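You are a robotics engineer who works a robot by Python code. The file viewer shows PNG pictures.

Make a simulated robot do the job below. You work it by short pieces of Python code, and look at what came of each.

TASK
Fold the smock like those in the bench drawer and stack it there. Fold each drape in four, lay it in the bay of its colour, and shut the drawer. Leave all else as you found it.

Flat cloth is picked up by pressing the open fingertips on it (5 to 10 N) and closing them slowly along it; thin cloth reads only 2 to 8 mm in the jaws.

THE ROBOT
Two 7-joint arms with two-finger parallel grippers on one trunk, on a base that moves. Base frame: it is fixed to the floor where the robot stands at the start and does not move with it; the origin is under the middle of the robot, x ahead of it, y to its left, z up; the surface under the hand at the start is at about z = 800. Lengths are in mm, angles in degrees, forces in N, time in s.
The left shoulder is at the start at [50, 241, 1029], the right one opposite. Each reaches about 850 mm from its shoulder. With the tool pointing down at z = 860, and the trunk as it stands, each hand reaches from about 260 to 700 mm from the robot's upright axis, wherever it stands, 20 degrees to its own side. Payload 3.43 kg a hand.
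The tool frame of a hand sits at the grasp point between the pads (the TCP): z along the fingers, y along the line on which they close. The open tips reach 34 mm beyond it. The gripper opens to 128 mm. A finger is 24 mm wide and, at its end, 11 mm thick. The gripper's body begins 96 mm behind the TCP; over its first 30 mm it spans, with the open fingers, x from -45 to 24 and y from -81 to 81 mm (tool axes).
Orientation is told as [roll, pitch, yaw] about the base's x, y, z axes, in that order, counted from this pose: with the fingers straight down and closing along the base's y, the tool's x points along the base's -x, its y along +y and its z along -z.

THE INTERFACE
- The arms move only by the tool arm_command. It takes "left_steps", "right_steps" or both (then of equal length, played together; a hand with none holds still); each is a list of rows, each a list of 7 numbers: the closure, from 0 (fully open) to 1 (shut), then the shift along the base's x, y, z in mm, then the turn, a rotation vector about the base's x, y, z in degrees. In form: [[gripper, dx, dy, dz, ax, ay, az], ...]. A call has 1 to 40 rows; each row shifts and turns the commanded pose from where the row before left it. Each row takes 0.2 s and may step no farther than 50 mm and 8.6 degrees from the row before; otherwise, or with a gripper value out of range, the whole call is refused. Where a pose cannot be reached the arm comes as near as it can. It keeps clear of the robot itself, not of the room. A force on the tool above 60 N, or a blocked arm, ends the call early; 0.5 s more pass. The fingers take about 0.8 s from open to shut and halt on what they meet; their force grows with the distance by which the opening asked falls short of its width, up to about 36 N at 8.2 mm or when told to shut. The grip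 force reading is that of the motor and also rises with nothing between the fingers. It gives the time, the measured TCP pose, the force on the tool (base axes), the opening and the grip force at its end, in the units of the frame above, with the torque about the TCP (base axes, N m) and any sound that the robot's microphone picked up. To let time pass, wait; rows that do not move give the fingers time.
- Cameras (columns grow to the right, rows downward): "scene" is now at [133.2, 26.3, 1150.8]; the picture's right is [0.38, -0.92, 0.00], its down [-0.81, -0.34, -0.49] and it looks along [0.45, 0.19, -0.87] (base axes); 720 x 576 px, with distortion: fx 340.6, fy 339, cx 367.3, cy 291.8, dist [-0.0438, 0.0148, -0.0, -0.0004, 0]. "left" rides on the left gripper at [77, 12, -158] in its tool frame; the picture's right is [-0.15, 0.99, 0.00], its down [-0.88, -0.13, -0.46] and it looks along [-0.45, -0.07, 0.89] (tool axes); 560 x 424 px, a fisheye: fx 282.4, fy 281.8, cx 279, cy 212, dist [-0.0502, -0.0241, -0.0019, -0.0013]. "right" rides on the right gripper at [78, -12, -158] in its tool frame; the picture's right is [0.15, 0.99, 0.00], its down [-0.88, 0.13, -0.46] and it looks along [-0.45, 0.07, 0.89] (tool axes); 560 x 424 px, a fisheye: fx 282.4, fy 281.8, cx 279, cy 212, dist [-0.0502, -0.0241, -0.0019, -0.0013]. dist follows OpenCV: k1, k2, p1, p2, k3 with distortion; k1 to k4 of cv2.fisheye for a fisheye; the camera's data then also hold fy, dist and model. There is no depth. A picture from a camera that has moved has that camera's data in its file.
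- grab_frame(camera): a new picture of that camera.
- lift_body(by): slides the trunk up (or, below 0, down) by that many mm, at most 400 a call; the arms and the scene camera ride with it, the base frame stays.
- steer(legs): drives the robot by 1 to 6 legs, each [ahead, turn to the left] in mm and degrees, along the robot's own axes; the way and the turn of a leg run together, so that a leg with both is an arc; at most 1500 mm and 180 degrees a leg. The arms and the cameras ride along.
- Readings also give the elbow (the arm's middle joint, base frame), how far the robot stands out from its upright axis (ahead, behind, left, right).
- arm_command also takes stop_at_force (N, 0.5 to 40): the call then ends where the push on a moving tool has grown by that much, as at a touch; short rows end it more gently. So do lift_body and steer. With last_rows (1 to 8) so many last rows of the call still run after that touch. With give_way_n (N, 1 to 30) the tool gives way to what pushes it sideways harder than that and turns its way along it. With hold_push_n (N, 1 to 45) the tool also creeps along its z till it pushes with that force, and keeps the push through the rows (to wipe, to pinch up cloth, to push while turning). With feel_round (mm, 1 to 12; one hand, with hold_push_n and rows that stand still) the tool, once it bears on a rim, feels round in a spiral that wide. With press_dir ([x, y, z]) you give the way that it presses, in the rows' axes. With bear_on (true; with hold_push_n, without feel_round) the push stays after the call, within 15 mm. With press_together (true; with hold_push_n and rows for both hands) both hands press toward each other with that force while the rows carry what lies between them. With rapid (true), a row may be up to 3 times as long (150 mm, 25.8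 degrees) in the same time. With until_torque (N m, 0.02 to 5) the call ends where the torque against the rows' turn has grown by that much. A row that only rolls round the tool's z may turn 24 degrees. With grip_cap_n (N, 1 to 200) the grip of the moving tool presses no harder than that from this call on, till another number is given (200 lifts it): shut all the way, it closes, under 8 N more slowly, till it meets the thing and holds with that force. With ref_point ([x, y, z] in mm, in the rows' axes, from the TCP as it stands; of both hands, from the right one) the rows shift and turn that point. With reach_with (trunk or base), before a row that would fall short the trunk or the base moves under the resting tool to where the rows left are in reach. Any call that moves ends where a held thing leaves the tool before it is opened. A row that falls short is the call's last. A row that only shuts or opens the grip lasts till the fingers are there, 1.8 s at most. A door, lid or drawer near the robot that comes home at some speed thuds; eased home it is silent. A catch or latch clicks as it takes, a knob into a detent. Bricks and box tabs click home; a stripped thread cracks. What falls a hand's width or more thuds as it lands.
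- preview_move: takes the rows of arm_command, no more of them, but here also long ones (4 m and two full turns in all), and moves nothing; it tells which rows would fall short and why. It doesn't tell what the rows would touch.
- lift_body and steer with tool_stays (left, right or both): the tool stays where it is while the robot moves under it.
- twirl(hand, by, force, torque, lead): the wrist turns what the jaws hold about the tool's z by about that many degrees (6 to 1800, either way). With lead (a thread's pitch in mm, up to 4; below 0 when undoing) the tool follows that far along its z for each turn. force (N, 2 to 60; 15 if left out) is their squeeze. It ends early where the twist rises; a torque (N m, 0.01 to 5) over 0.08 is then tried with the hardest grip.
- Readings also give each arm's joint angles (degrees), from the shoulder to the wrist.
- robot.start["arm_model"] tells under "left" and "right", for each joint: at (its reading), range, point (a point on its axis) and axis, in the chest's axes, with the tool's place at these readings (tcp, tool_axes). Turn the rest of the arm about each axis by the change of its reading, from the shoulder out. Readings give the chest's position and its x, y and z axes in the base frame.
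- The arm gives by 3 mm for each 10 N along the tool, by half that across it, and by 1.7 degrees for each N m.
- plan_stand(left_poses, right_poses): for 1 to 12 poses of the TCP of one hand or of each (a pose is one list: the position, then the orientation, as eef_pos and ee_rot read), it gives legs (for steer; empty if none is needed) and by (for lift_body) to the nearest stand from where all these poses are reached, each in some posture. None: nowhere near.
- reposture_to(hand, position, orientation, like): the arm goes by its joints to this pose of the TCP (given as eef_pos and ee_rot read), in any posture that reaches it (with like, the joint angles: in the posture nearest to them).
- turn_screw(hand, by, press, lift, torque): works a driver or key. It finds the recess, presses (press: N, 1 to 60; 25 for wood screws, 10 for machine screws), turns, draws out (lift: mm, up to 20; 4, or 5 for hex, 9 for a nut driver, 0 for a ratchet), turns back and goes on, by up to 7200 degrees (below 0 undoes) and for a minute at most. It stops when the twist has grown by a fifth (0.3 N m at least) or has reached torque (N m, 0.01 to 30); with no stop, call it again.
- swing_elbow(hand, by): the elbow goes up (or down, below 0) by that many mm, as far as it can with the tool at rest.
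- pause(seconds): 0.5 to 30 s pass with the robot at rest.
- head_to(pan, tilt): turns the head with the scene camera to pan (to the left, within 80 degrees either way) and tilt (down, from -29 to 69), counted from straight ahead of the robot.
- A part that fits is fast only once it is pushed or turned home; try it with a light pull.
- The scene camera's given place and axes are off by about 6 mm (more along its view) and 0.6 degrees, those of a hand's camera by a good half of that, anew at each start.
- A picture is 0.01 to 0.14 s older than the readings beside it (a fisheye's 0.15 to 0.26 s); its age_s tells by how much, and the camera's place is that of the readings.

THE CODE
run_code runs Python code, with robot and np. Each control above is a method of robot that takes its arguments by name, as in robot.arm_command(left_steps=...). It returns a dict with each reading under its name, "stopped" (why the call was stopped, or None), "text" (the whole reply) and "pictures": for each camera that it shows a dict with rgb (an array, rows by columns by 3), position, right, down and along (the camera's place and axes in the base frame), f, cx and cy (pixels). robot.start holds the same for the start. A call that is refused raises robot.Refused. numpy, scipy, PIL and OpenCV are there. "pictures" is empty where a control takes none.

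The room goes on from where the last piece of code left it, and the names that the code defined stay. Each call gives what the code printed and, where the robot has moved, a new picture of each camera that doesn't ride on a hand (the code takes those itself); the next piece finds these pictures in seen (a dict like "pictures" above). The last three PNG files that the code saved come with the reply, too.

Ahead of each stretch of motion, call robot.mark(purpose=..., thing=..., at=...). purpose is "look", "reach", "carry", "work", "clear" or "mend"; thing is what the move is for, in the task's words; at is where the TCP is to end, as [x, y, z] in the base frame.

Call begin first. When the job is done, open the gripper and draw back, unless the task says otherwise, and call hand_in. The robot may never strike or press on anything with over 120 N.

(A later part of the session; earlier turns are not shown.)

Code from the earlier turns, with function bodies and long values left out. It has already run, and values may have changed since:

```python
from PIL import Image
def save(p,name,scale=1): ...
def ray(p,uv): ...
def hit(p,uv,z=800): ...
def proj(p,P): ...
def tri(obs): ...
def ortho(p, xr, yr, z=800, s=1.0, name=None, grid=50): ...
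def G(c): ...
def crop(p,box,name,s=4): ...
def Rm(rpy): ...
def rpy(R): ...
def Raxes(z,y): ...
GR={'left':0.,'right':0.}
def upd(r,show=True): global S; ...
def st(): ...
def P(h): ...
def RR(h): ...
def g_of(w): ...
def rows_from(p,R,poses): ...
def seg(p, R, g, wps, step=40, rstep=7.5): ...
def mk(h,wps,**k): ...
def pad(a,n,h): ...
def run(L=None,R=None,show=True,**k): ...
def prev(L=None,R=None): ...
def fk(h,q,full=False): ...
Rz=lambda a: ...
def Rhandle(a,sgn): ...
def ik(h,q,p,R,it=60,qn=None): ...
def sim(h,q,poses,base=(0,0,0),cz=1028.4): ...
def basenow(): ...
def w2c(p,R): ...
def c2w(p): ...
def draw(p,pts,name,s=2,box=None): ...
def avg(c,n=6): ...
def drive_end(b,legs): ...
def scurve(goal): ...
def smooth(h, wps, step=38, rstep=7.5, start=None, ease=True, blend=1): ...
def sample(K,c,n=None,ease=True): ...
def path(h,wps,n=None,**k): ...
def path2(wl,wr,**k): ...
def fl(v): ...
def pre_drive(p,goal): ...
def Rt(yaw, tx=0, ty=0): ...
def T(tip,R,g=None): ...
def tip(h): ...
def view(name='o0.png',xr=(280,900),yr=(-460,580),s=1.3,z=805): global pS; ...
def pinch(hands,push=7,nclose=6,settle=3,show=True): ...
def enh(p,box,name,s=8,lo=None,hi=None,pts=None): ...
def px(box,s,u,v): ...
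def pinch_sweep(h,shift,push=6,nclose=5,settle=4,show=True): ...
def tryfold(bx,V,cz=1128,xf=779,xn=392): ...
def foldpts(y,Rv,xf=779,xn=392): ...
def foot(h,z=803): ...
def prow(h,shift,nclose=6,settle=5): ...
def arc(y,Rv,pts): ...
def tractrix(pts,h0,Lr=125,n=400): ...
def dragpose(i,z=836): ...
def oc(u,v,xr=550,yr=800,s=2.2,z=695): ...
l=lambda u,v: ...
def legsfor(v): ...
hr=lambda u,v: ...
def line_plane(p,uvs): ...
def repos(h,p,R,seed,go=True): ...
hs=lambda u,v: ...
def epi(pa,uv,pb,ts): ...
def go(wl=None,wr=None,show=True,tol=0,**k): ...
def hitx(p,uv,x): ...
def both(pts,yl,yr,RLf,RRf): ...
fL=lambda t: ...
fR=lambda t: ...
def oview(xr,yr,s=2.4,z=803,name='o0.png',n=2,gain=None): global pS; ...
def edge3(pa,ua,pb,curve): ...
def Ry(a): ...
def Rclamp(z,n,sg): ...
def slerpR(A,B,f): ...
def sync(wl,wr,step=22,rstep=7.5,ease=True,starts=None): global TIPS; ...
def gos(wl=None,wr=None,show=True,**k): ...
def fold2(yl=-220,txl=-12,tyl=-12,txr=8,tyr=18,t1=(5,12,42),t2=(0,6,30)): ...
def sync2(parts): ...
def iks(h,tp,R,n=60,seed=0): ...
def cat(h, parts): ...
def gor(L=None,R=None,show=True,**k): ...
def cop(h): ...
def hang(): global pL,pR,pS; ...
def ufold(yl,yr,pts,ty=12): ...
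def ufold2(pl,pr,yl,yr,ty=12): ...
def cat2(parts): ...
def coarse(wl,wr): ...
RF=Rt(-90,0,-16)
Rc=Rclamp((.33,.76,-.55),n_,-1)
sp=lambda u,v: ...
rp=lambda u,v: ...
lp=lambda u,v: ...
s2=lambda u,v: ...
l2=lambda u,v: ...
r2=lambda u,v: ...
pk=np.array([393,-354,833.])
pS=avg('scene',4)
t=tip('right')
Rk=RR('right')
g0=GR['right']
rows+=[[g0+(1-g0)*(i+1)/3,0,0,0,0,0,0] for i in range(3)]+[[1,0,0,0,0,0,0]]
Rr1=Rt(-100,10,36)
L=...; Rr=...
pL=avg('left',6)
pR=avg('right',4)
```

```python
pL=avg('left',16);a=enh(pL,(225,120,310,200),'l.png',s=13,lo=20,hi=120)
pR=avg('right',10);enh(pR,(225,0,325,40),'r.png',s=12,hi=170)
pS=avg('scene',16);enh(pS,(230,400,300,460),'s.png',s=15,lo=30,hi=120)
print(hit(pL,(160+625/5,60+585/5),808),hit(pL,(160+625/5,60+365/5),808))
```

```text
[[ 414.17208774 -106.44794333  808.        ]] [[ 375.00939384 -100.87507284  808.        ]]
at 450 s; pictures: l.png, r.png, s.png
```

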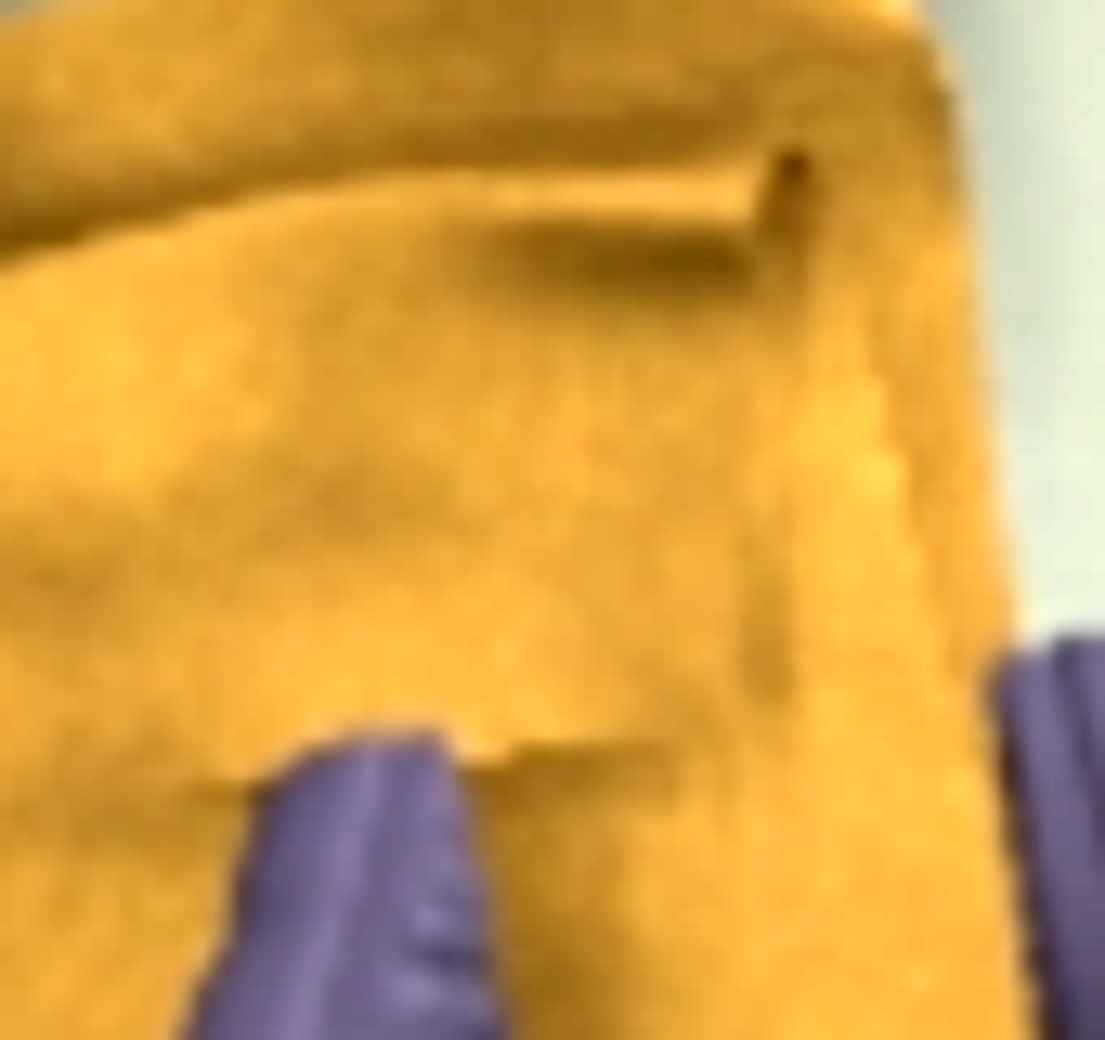

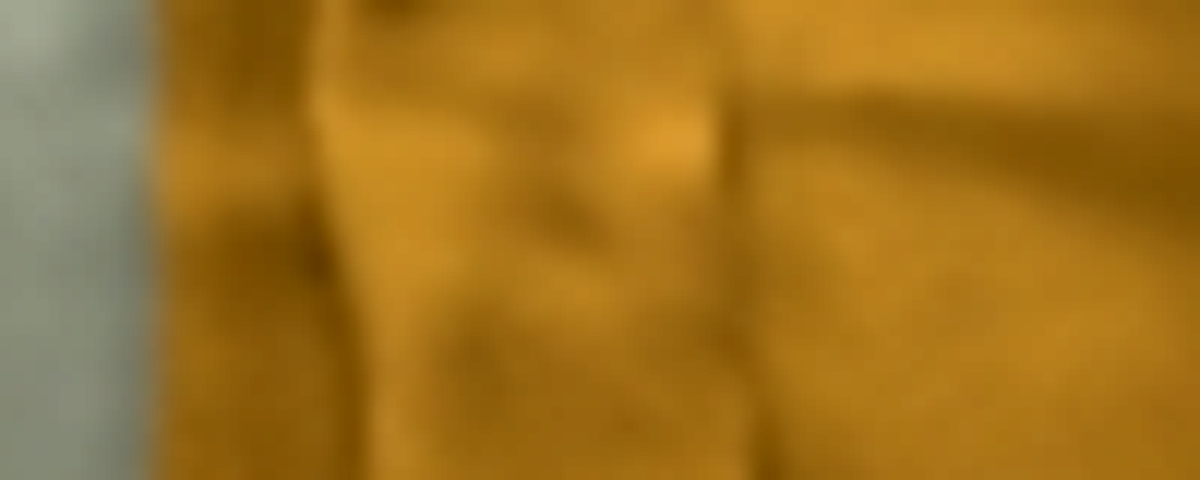

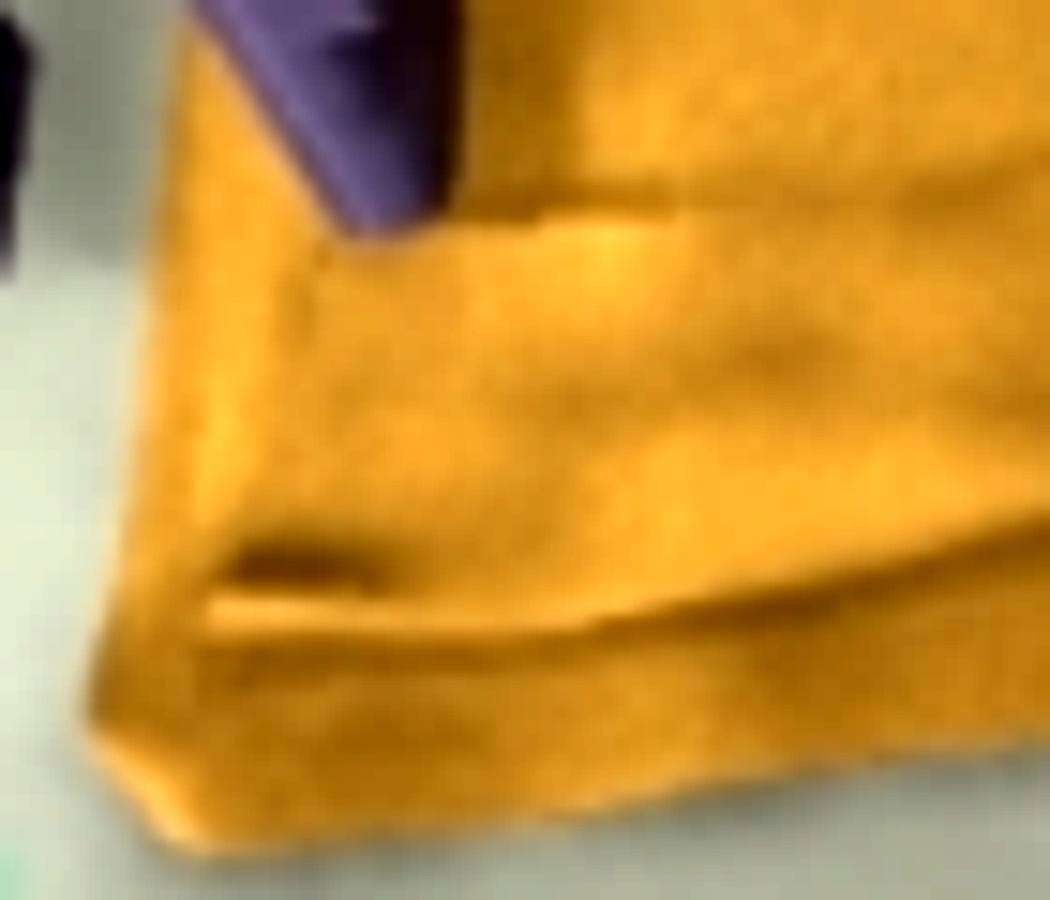

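```python
Rl=Rt(-90,1.5,0)
ok=gos([T([406,-122,838],Rt(-60),g_of(27)),T([406,-129,822],Rl,g_of(27))],None,step=12)
pL=avg('left',8);enh(pL,(200,110,360,240),'l.png',s=7,lo=15,hi=150,pts=foot('left',806))
```

```text
t 453.4 stopped None base [25.6, -252.7, 0.3] chest [27.3, -253.8, 1186.6]
  left [403.2, -131.6, 854.7] [1.5, -0.3, -90.3] F [0.7, 0.1, 0.4] w 27.1 g 0.1 q [73.4, 37.2, -89.9, 116.6, 72.3, -86.6, -10.6] elb [324.1, 160.6, 1110.1]
  right [377.9, -398.6, 868.3] [4.0, 36.7, -98.6] F [-0.6, -0.5, -0.1] w 1.6 g 18.7 q [91.2, 68.9, -120.9, 129.9, -98.9, 31.1, -22.3] elb [208.4, -772.5, 1176.1]
  > left joints allow a turn about the tool's z of: [160.0, -190.0]
  > stops so far: 1
at 453 s; pictures: scene, l.png
```

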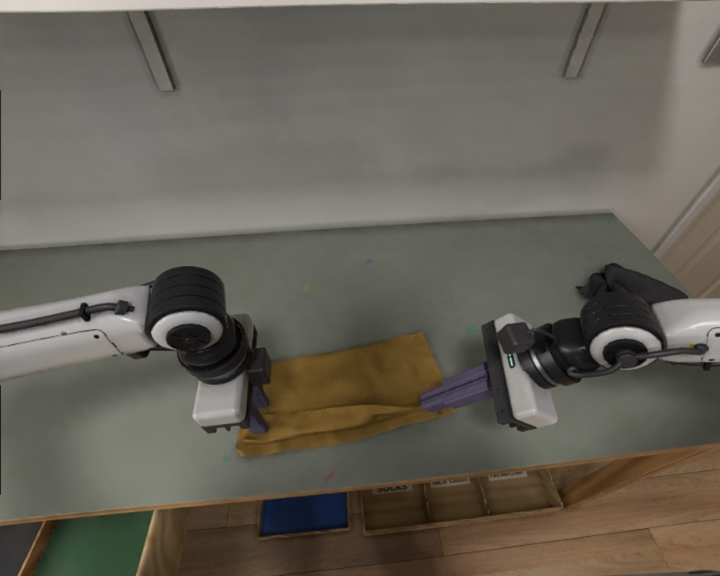

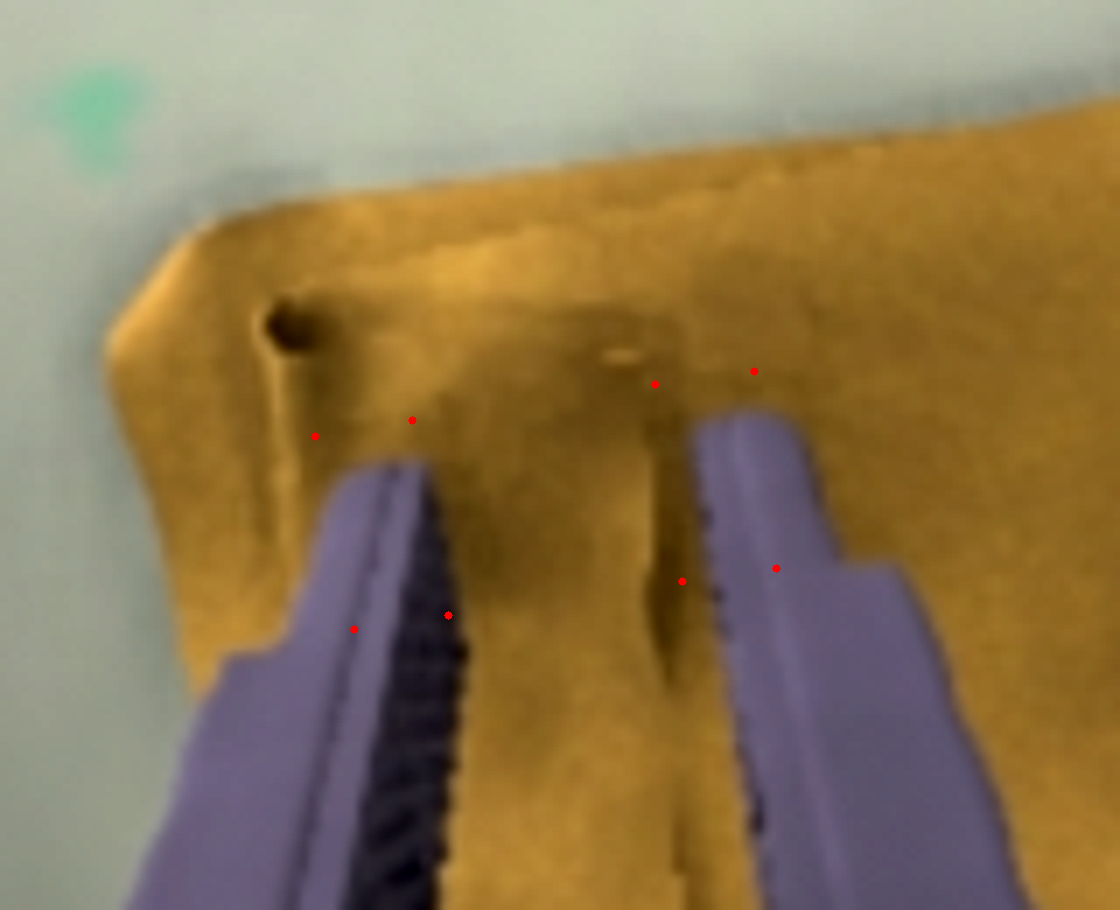

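```python
st()
```

```text
t 453.4 stopped None base [25.6, -252.7, 0.3] chest [27.3, -253.8, 1186.6]
  left [403.2, -131.6, 854.7] [1.5, -0.3, -90.3] F [0.7, 0.1, 0.4] w 27.1 g 0.1 q [73.4, 37.2, -89.9, 116.6, 72.3, -86.6, -10.6] elb [324.1, 160.6, 1110.1]
  right [377.9, -398.6, 868.3] [4.0, 36.7, -98.6] F [-0.6, -0.5, -0.1] w 1.6 g 18.7 q [91.2, 68.9, -120.9, 129.9, -98.9, 31.1, -22.3] elb [208.4, -772.5, 1176.1]
  > left joints allow a turn about the tool's z of: [160.0, -190.0]
  > stops so far: 1
at 453 s; pictures: none, as the robot has not moved
```

```python
pl=avg('left',6);ps=avg('scene',4)
Image.fromarray(ps['rgb']).resize((1080,864)).save('s.png')
a=enh(pl,(120,120,440,424),'l.png',s=3,pts=foot('left',806))
oview((300,620),(-480,-40),s=2.4,z=805)
print(tip('left'),tip('right'))
```

```text
[ 404.08907224 -131.78261942  820.71211685] [ 383.27609866 -378.91280311  841.10603299]
at 453 s; pictures: s.png, l.png, o0.png
```

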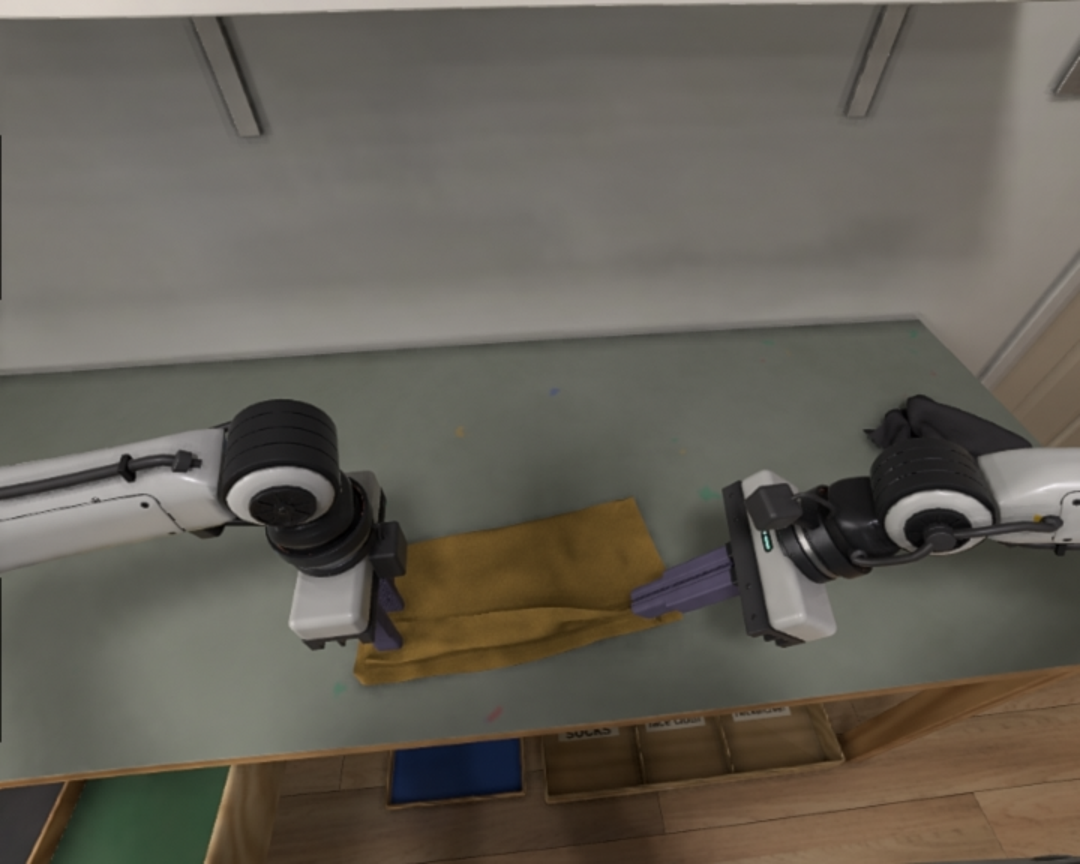

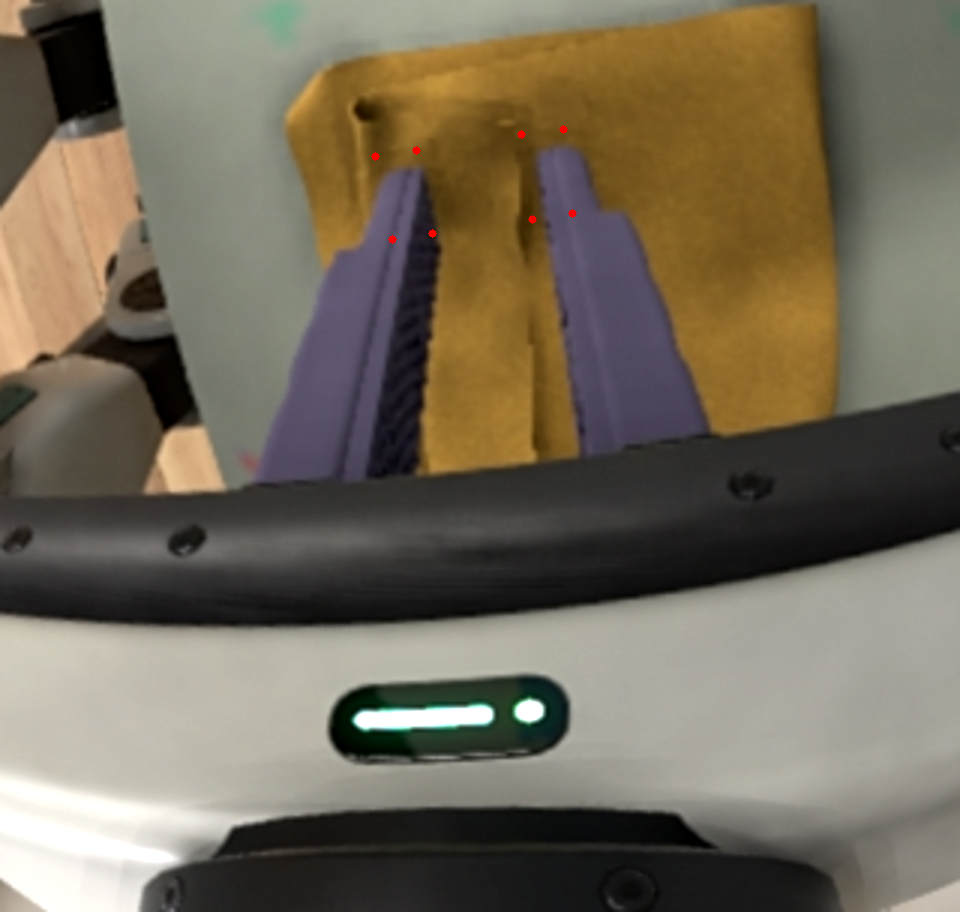

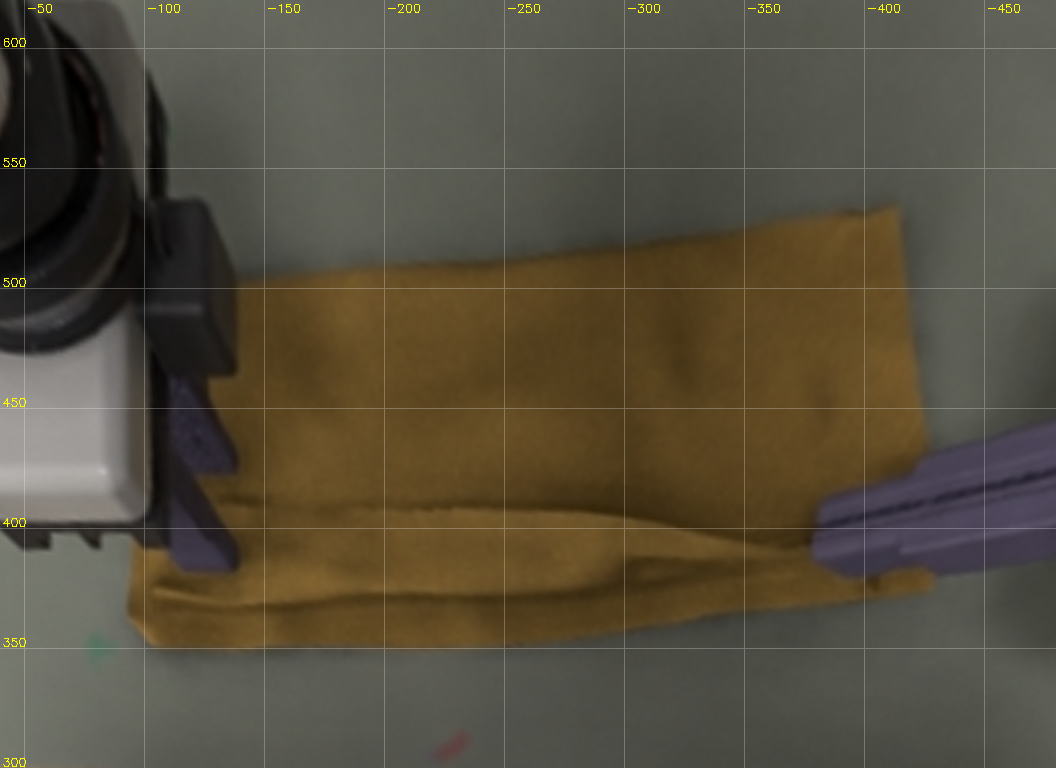

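```python
Rl=Rt(-90,1.5,0)
robot.mark(purpose="mend",thing="yellow drape",at=[396,-129,836])
ok=gos([T([407.5,-129,809],Rl,g_of(27))],None,step=8,show=False)
print(ok,tip('left'))
if ok:
    pinch_sweep('left',[-11,0,0],push=4,nclose=6,settle=3)
    print(tip('left'))
pl=avg('left',4);enh(pl,(120,120,440,424),'l.png',s=3)
```

```text
True [ 408.94839095 -126.11707839  810.51372197]
t 456.8 stopped None base [25.6, -252.7, 0.3] chest [27.2, -253.8, 1186.6]
  left [398.4, -125.4, 836.8] [1.8, 0.3, -89.5] F [2.4, 0.8, 4.3] w 2.0 g 4.9 q [71.3, 37.7, -91.4, 117.0, 69.0, -85.3, -9.5] elb [318.6, 160.3, 1103.8]
  right [377.8, -398.5, 868.2] [4.0, 36.7, -98.6] F [-0.1, 0.1, 0.4] w 1.6 g 19.0 q [91.2, 68.9, -120.9, 129.8, -98.9, 31.1, -22.3] elb [210.4, -775.3, 1177.3]
  > left joints allow a turn about the tool's z of: [170.0, -200.0]
  > stops so far: 1
[ 399.46637239 -125.21275221  802.81724278]
at 457 s; pictures: scene, l.png
```

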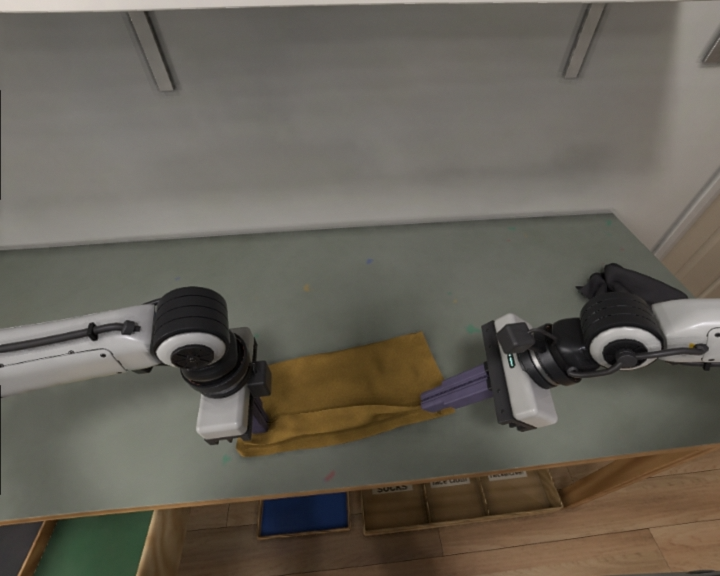

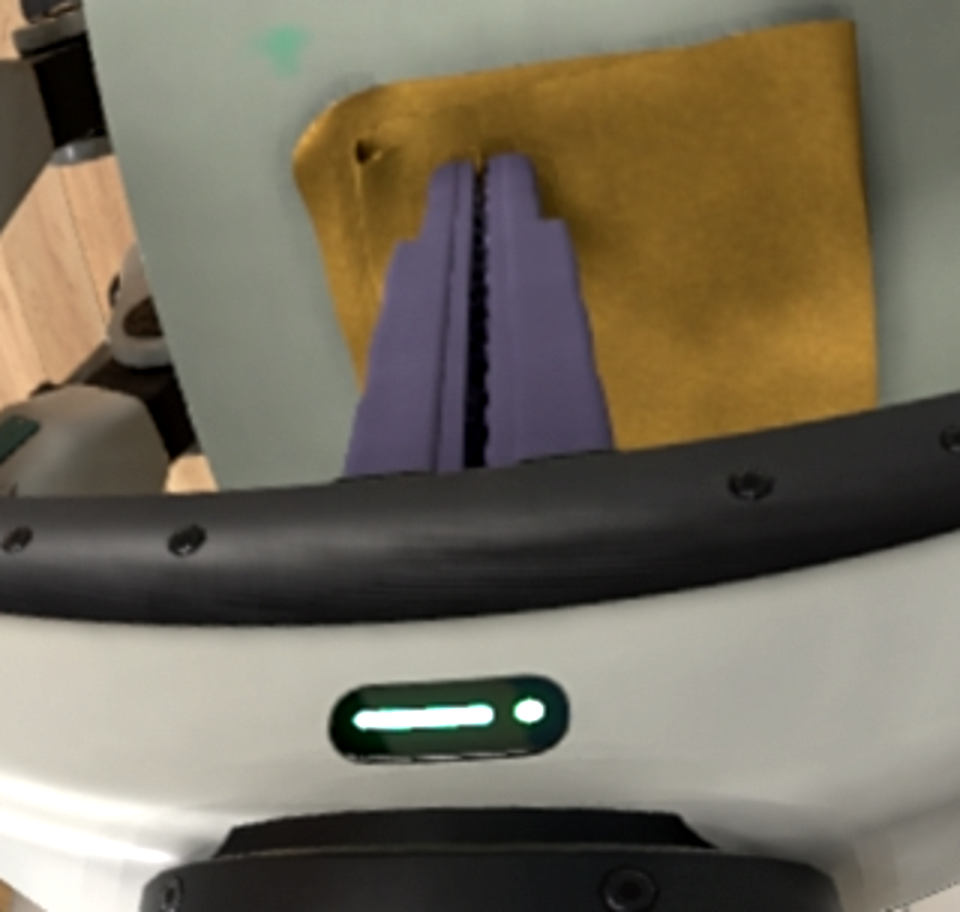

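```python
robot.mark(purpose="mend",thing="yellow drape",at=[410,-120,915])
ok=gos([T([399,-124,825],Rt(-90,3,0),1),T([412,-118,885],Rt(-90,12,-8),1)],[T([390,-383,850],Rt(-98,11,35),1),T([432,-395,888],Rt(-92,12,30),1)],step=14)
pl=avg('left',3);pr=avg('right',3);ps=avg('scene',3)
Image.fromarray(np.hstack([pl['rgb'],pr['rgb']])).resize((1680,636)).save('l.png')
enh(ps,(180,260,540,500),'s.png',s=3)
print(tip('left'),tip('right'))
```

```text
t 458.7 stopped None base [25.6, -252.7, 0.3] chest [27.2, -253.7, 1186.5]
  left [401.4, -114.3, 917.2] [12.2, -8.3, -91.0] F [0.3, -3.4, -0.2] w 2.1 g 4.8 q [75.7, 49.6, -83.6, 131.5, 69.4, -82.5, -9.0] elb [285.3, 211.6, 1134.0]
  right [425.5, -410.1, 915.1] [12.3, 30.6, -88.7] F [-0.8, 3.6, -1.0] w 1.6 g 18.9 q [98.8, 66.6, -115.3, 126.8, -91.8, 41.8, -30.3] elb [221.5, -769.8, 1199.1]
  > left joints allow a turn about the tool's z of: [170.0, -200.0]
  > right joints allow a turn about the tool's z of: [200.0, -140.0]
  > stops so far: 1
[ 408.50022493 -119.22193119  884.31594004] [ 432.35752316 -393.02990088  886.5065376 ]
at 459 s; pictures: scene, l.png, s.png
```

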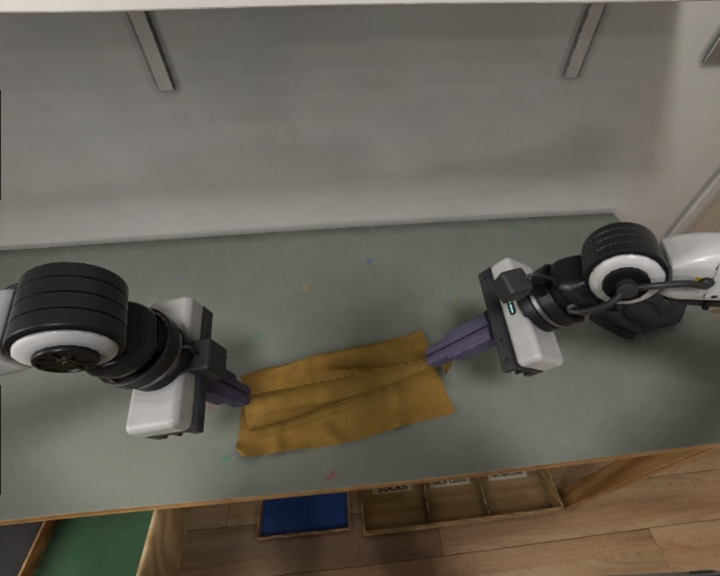

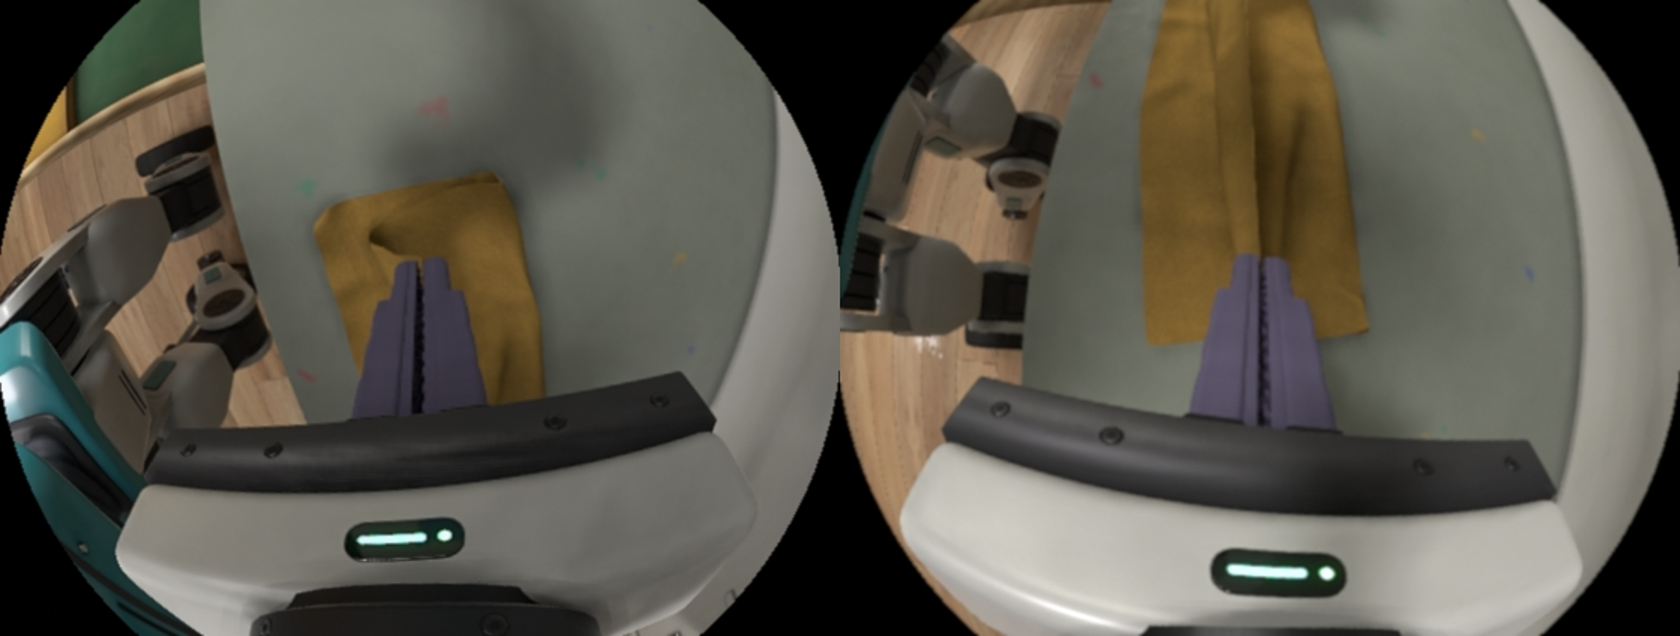

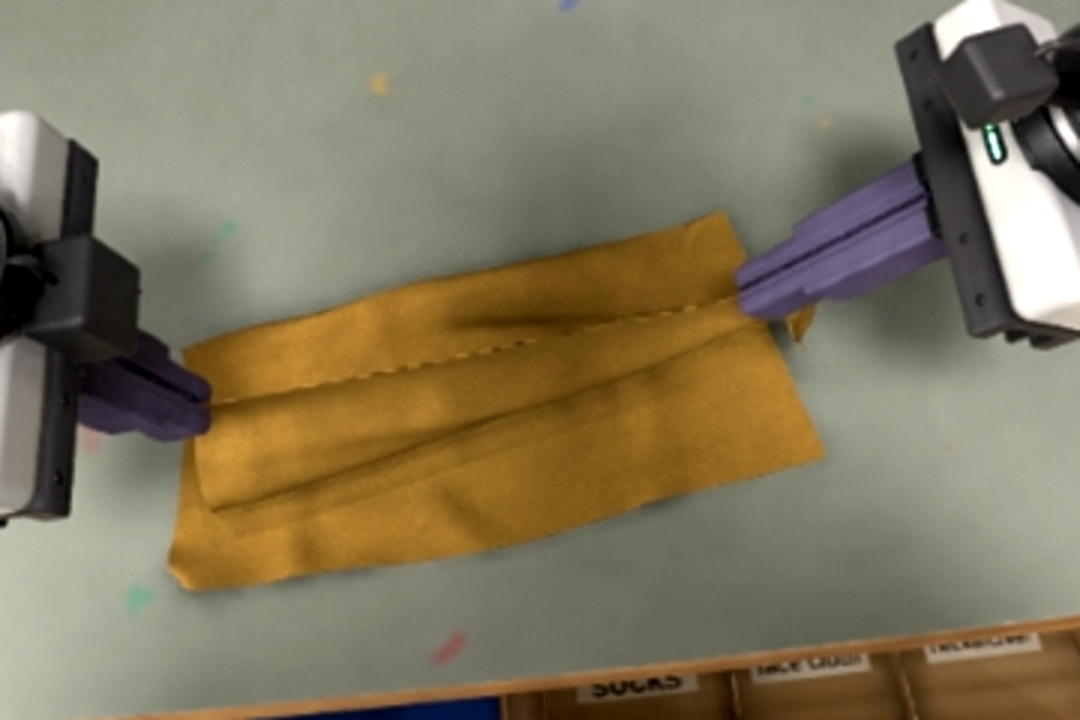

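```python
e2=np.array([.996,.085,0]);e1=np.array([.085,-.996,0])
AL=np.array([351.5,-114.5,801]);AR=np.array([374.5,-386,801])
def strip(pts,tyl=-8,tyr=28,yaw=-86):
    return [T(AL+e2*d+[0,0,h],Rt(yaw,tx,tyl),1) for d,h,tx in pts],[T(AR+e2*d+[0,0,h],Rt(yaw,tx,tyr),1) for d,h,tx in pts]
wl,wr=strip([(115,150,18),(175,172,20),(250,132,24),(296,72,24)])
robot.mark(purpose="mend",thing="yellow drape",at=fl(wl[-1][0]))
ok=gos(wl,wr,step=20)
oview((300,760),(-500,-20),s=2,z=803)
print(tip('left'),tip('right'))
```

```text
t 462.7 stopped None base [25.6, -252.7, 0.3] chest [27.4, -253.7, 1186.7]
  left [634.5, -84.2, 902.0] [23.3, -9.0, -88.0] F [0.1, -1.7, 0.1] w 2.0 g 4.5 q [76.5, 36.8, -82.8, 86.7, 65.6, -67.3, -34.1] elb [328.5, 159.0, 1128.0]
  right [655.4, -378.2, 901.5] [27.6, 25.5, -79.4] F [-0.4, 2.5, 0.0] w 1.6 g 19.4 q [89.4, 37.1, -107.1, 79.1, -79.0, 36.4, -57.1] elb [340.1, -664.6, 1177.3]
  > left joints allow a turn about the tool's z of: [140.0, -260.0]
  > right joints allow a turn about the tool's z of: [260.0, -110.0]
  > stops so far: 1
[648.11083887 -88.61268338 871.1572814 ] [ 668.49710068 -362.55204765  874.30427348]
at 463 s; pictures: scene, o0.png
```

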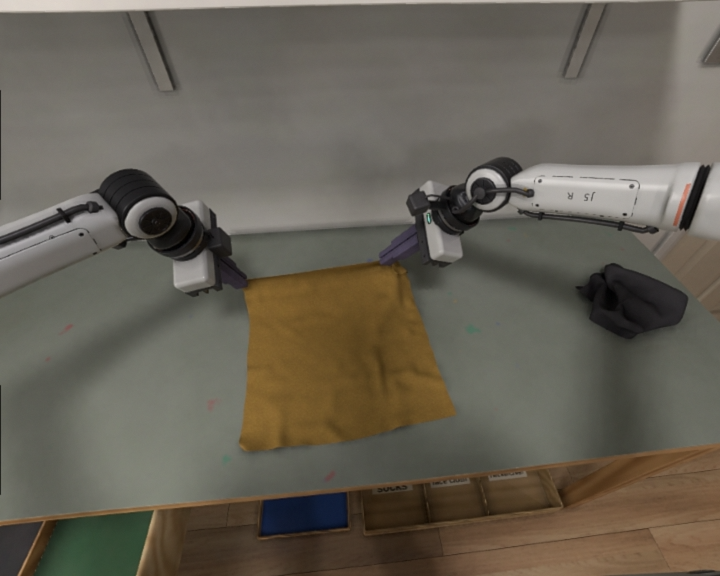

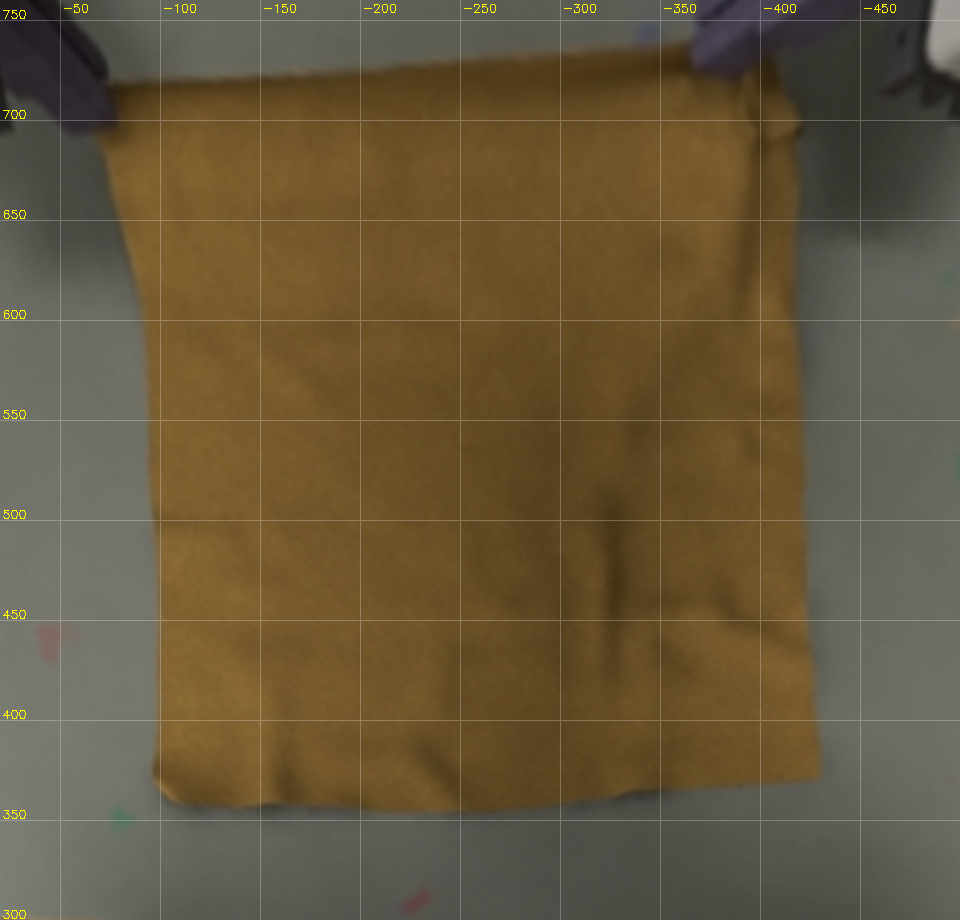

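```python
AL=np.array([357,-116,801]);AR=np.array([369,-387,801]);e2=np.array([.997,.07,0])
wl,wr=strip([(252,102,22),(185,120,20),(115,98,18),(58,57,15),(22,28,10),(3,14,5)],yaw=-88,tyr=26)
robot.mark(purpose="work",thing="yellow drape",at=fl(wl[-1][0]))
ok=gos(wl,wr,step=17)
oview((300,620),(-480,-40),s=2.4,z=805)
pl=avg('left',3);pr=avg('right',3)
Image.fromarray(np.hstack([pl['rgb'],pr['rgb']])).resize((1680,636)).save('l.png')
print(tip('left'),tip('right'))
```

```text
t 467.6 stopped None base [25.6, -252.7, 0.3] chest [28.5, -253.0, 1186.7]
  left [357.9, -110.6, 850.1] [4.6, -8.4, -88.1] F [-0.7, -1.9, -0.6] w 2.0 g 4.3 q [66.6, 50.3, -88.5, 131.0, 64.5, -78.6, -6.7] elb [269.6, 212.0, 1102.6]
  right [368.2, -401.8, 846.8] [6.6, 25.3, -86.8] F [0.1, 1.5, 0.2] w 1.6 g 18.3 q [93.2, 60.9, -123.1, 129.0, -104.8, 40.0, -22.2] elb [245.4, -754.9, 1184.9]
  > left joints allow a turn about the tool's z of: [170.0, -200.0]
  > right joints allow a turn about the tool's z of: [200.0, -150.0]
  > stops so far: 1
[ 360.78940976 -115.45769602  816.57308394] [ 371.29604935 -387.17049048  816.26490659]
at 468 s; pictures: scene, o0.png, l.png
```

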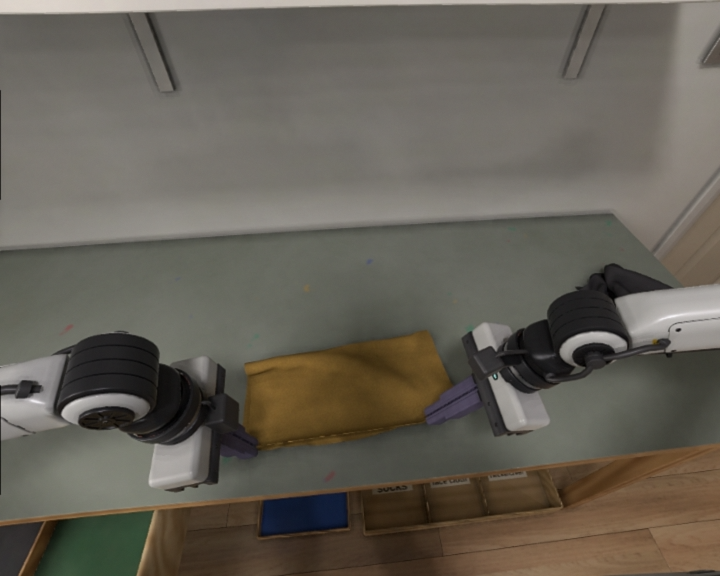

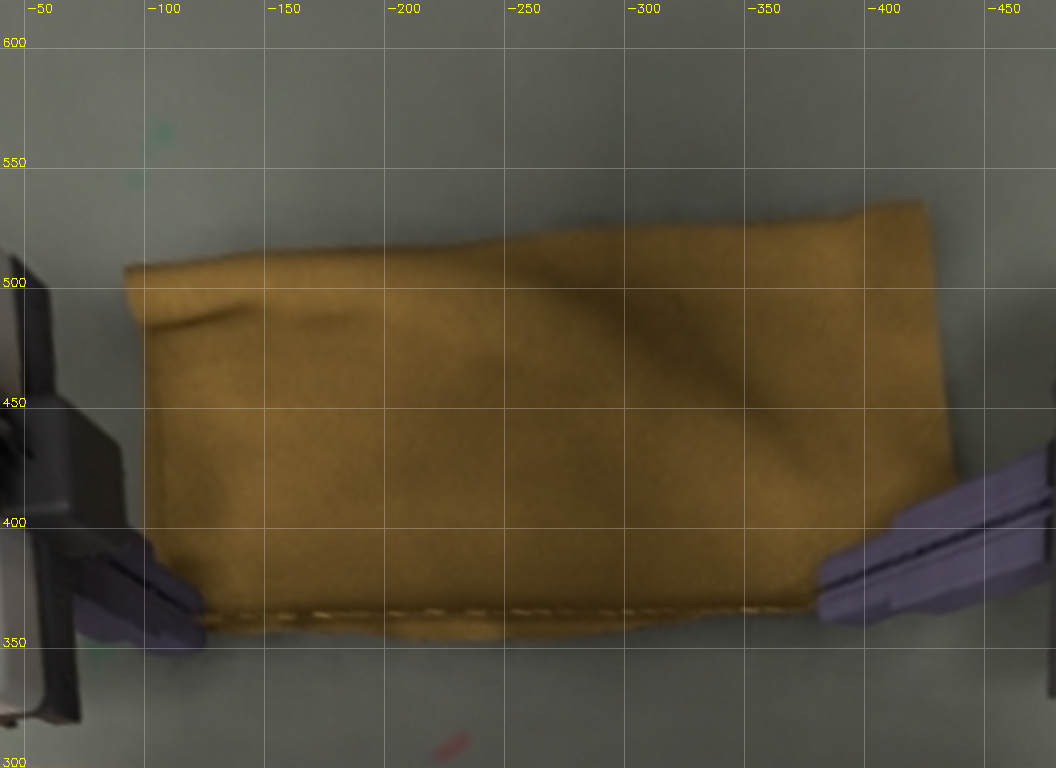

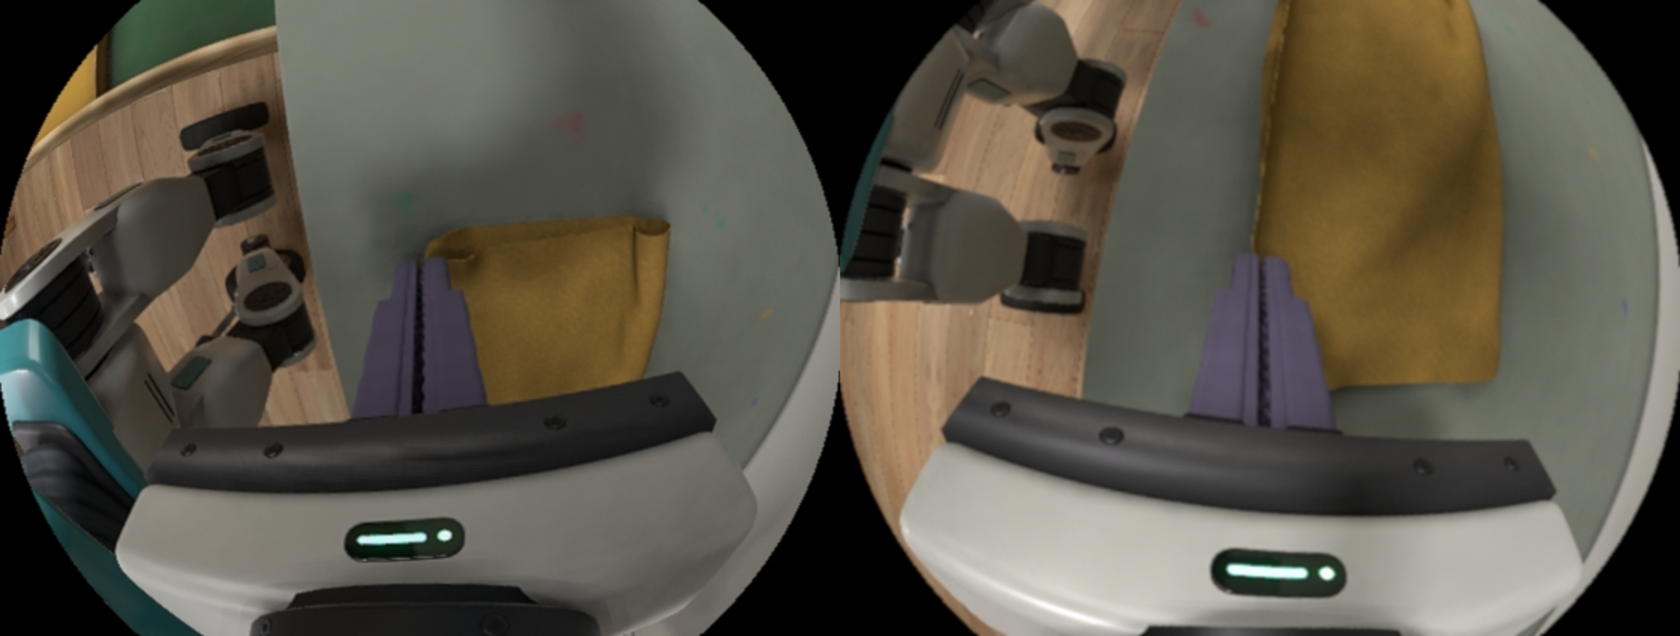

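```python
robot.mark(purpose="clear",thing="yellow drape",at=[350,-125,905])
Rl1=Rt(-88,2,-8);Rr1=Rt(-88,2,26)
L,R_=cat2([([T([355,-115,812],Rl1,1)],[T([368,-387,814],Rr1,1)],dict(step=5,ease=False)),
           ([T([349,-115,811],Rl1,g_of(16)),T([343,-115,812],Rl1,g_of(26))],[T([363,-387,813],Rr1,g_of(16)),T([357,-387,814],Rr1,g_of(26))],dict(step=3,ease=False)),
           ([T([342,-116,835],Rl1,g_of(28)),T([352,-130,872],Rt(-89,1,-10),g_of(32))],[T([355,-395,835],Rr1,g_of(32)),T([352,-430,870],Rt(-88,6,32),g_of(44))],dict(step=16))])
ok=gor(L,R_)
oview((300,620),(-480,-40),s=2.4,z=805)
pl=avg('left',3);pr=avg('right',3)
Image.fromarray(np.hstack([pl['rgb'],pr['rgb']])).resize((1680,636)).save('l.png')
```

```text
t 471.2 stopped None base [25.6, -252.7, 0.3] chest [28.6, -254.0, 1186.4]
  left [350.7, -124.2, 904.3] [0.8, -9.7, -89.2] F [0.1, -0.1, 0.2] w 31.9 g 0.1 q [73.8, 48.9, -83.5, 132.2, 78.6, -83.1, -7.2] elb [284.0, 209.9, 1125.9]
  right [352.9, -446.5, 897.3] [7.7, 31.9, -85.7] F [0.3, 0.9, -0.4] w 43.7 g 0.0 q [100.4, 80.2, -122.1, 133.6, -85.4, 44.4, -46.8] elb [150.3, -799.0, 1187.3]
  > left joints allow a turn about the tool's z of: [160.0, -180.0]
  > right joints allow a turn about the tool's z of: [220.0, -120.0]
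  > stops so far: 1
at 471 s; pictures: scene, o0.png, l.png
```

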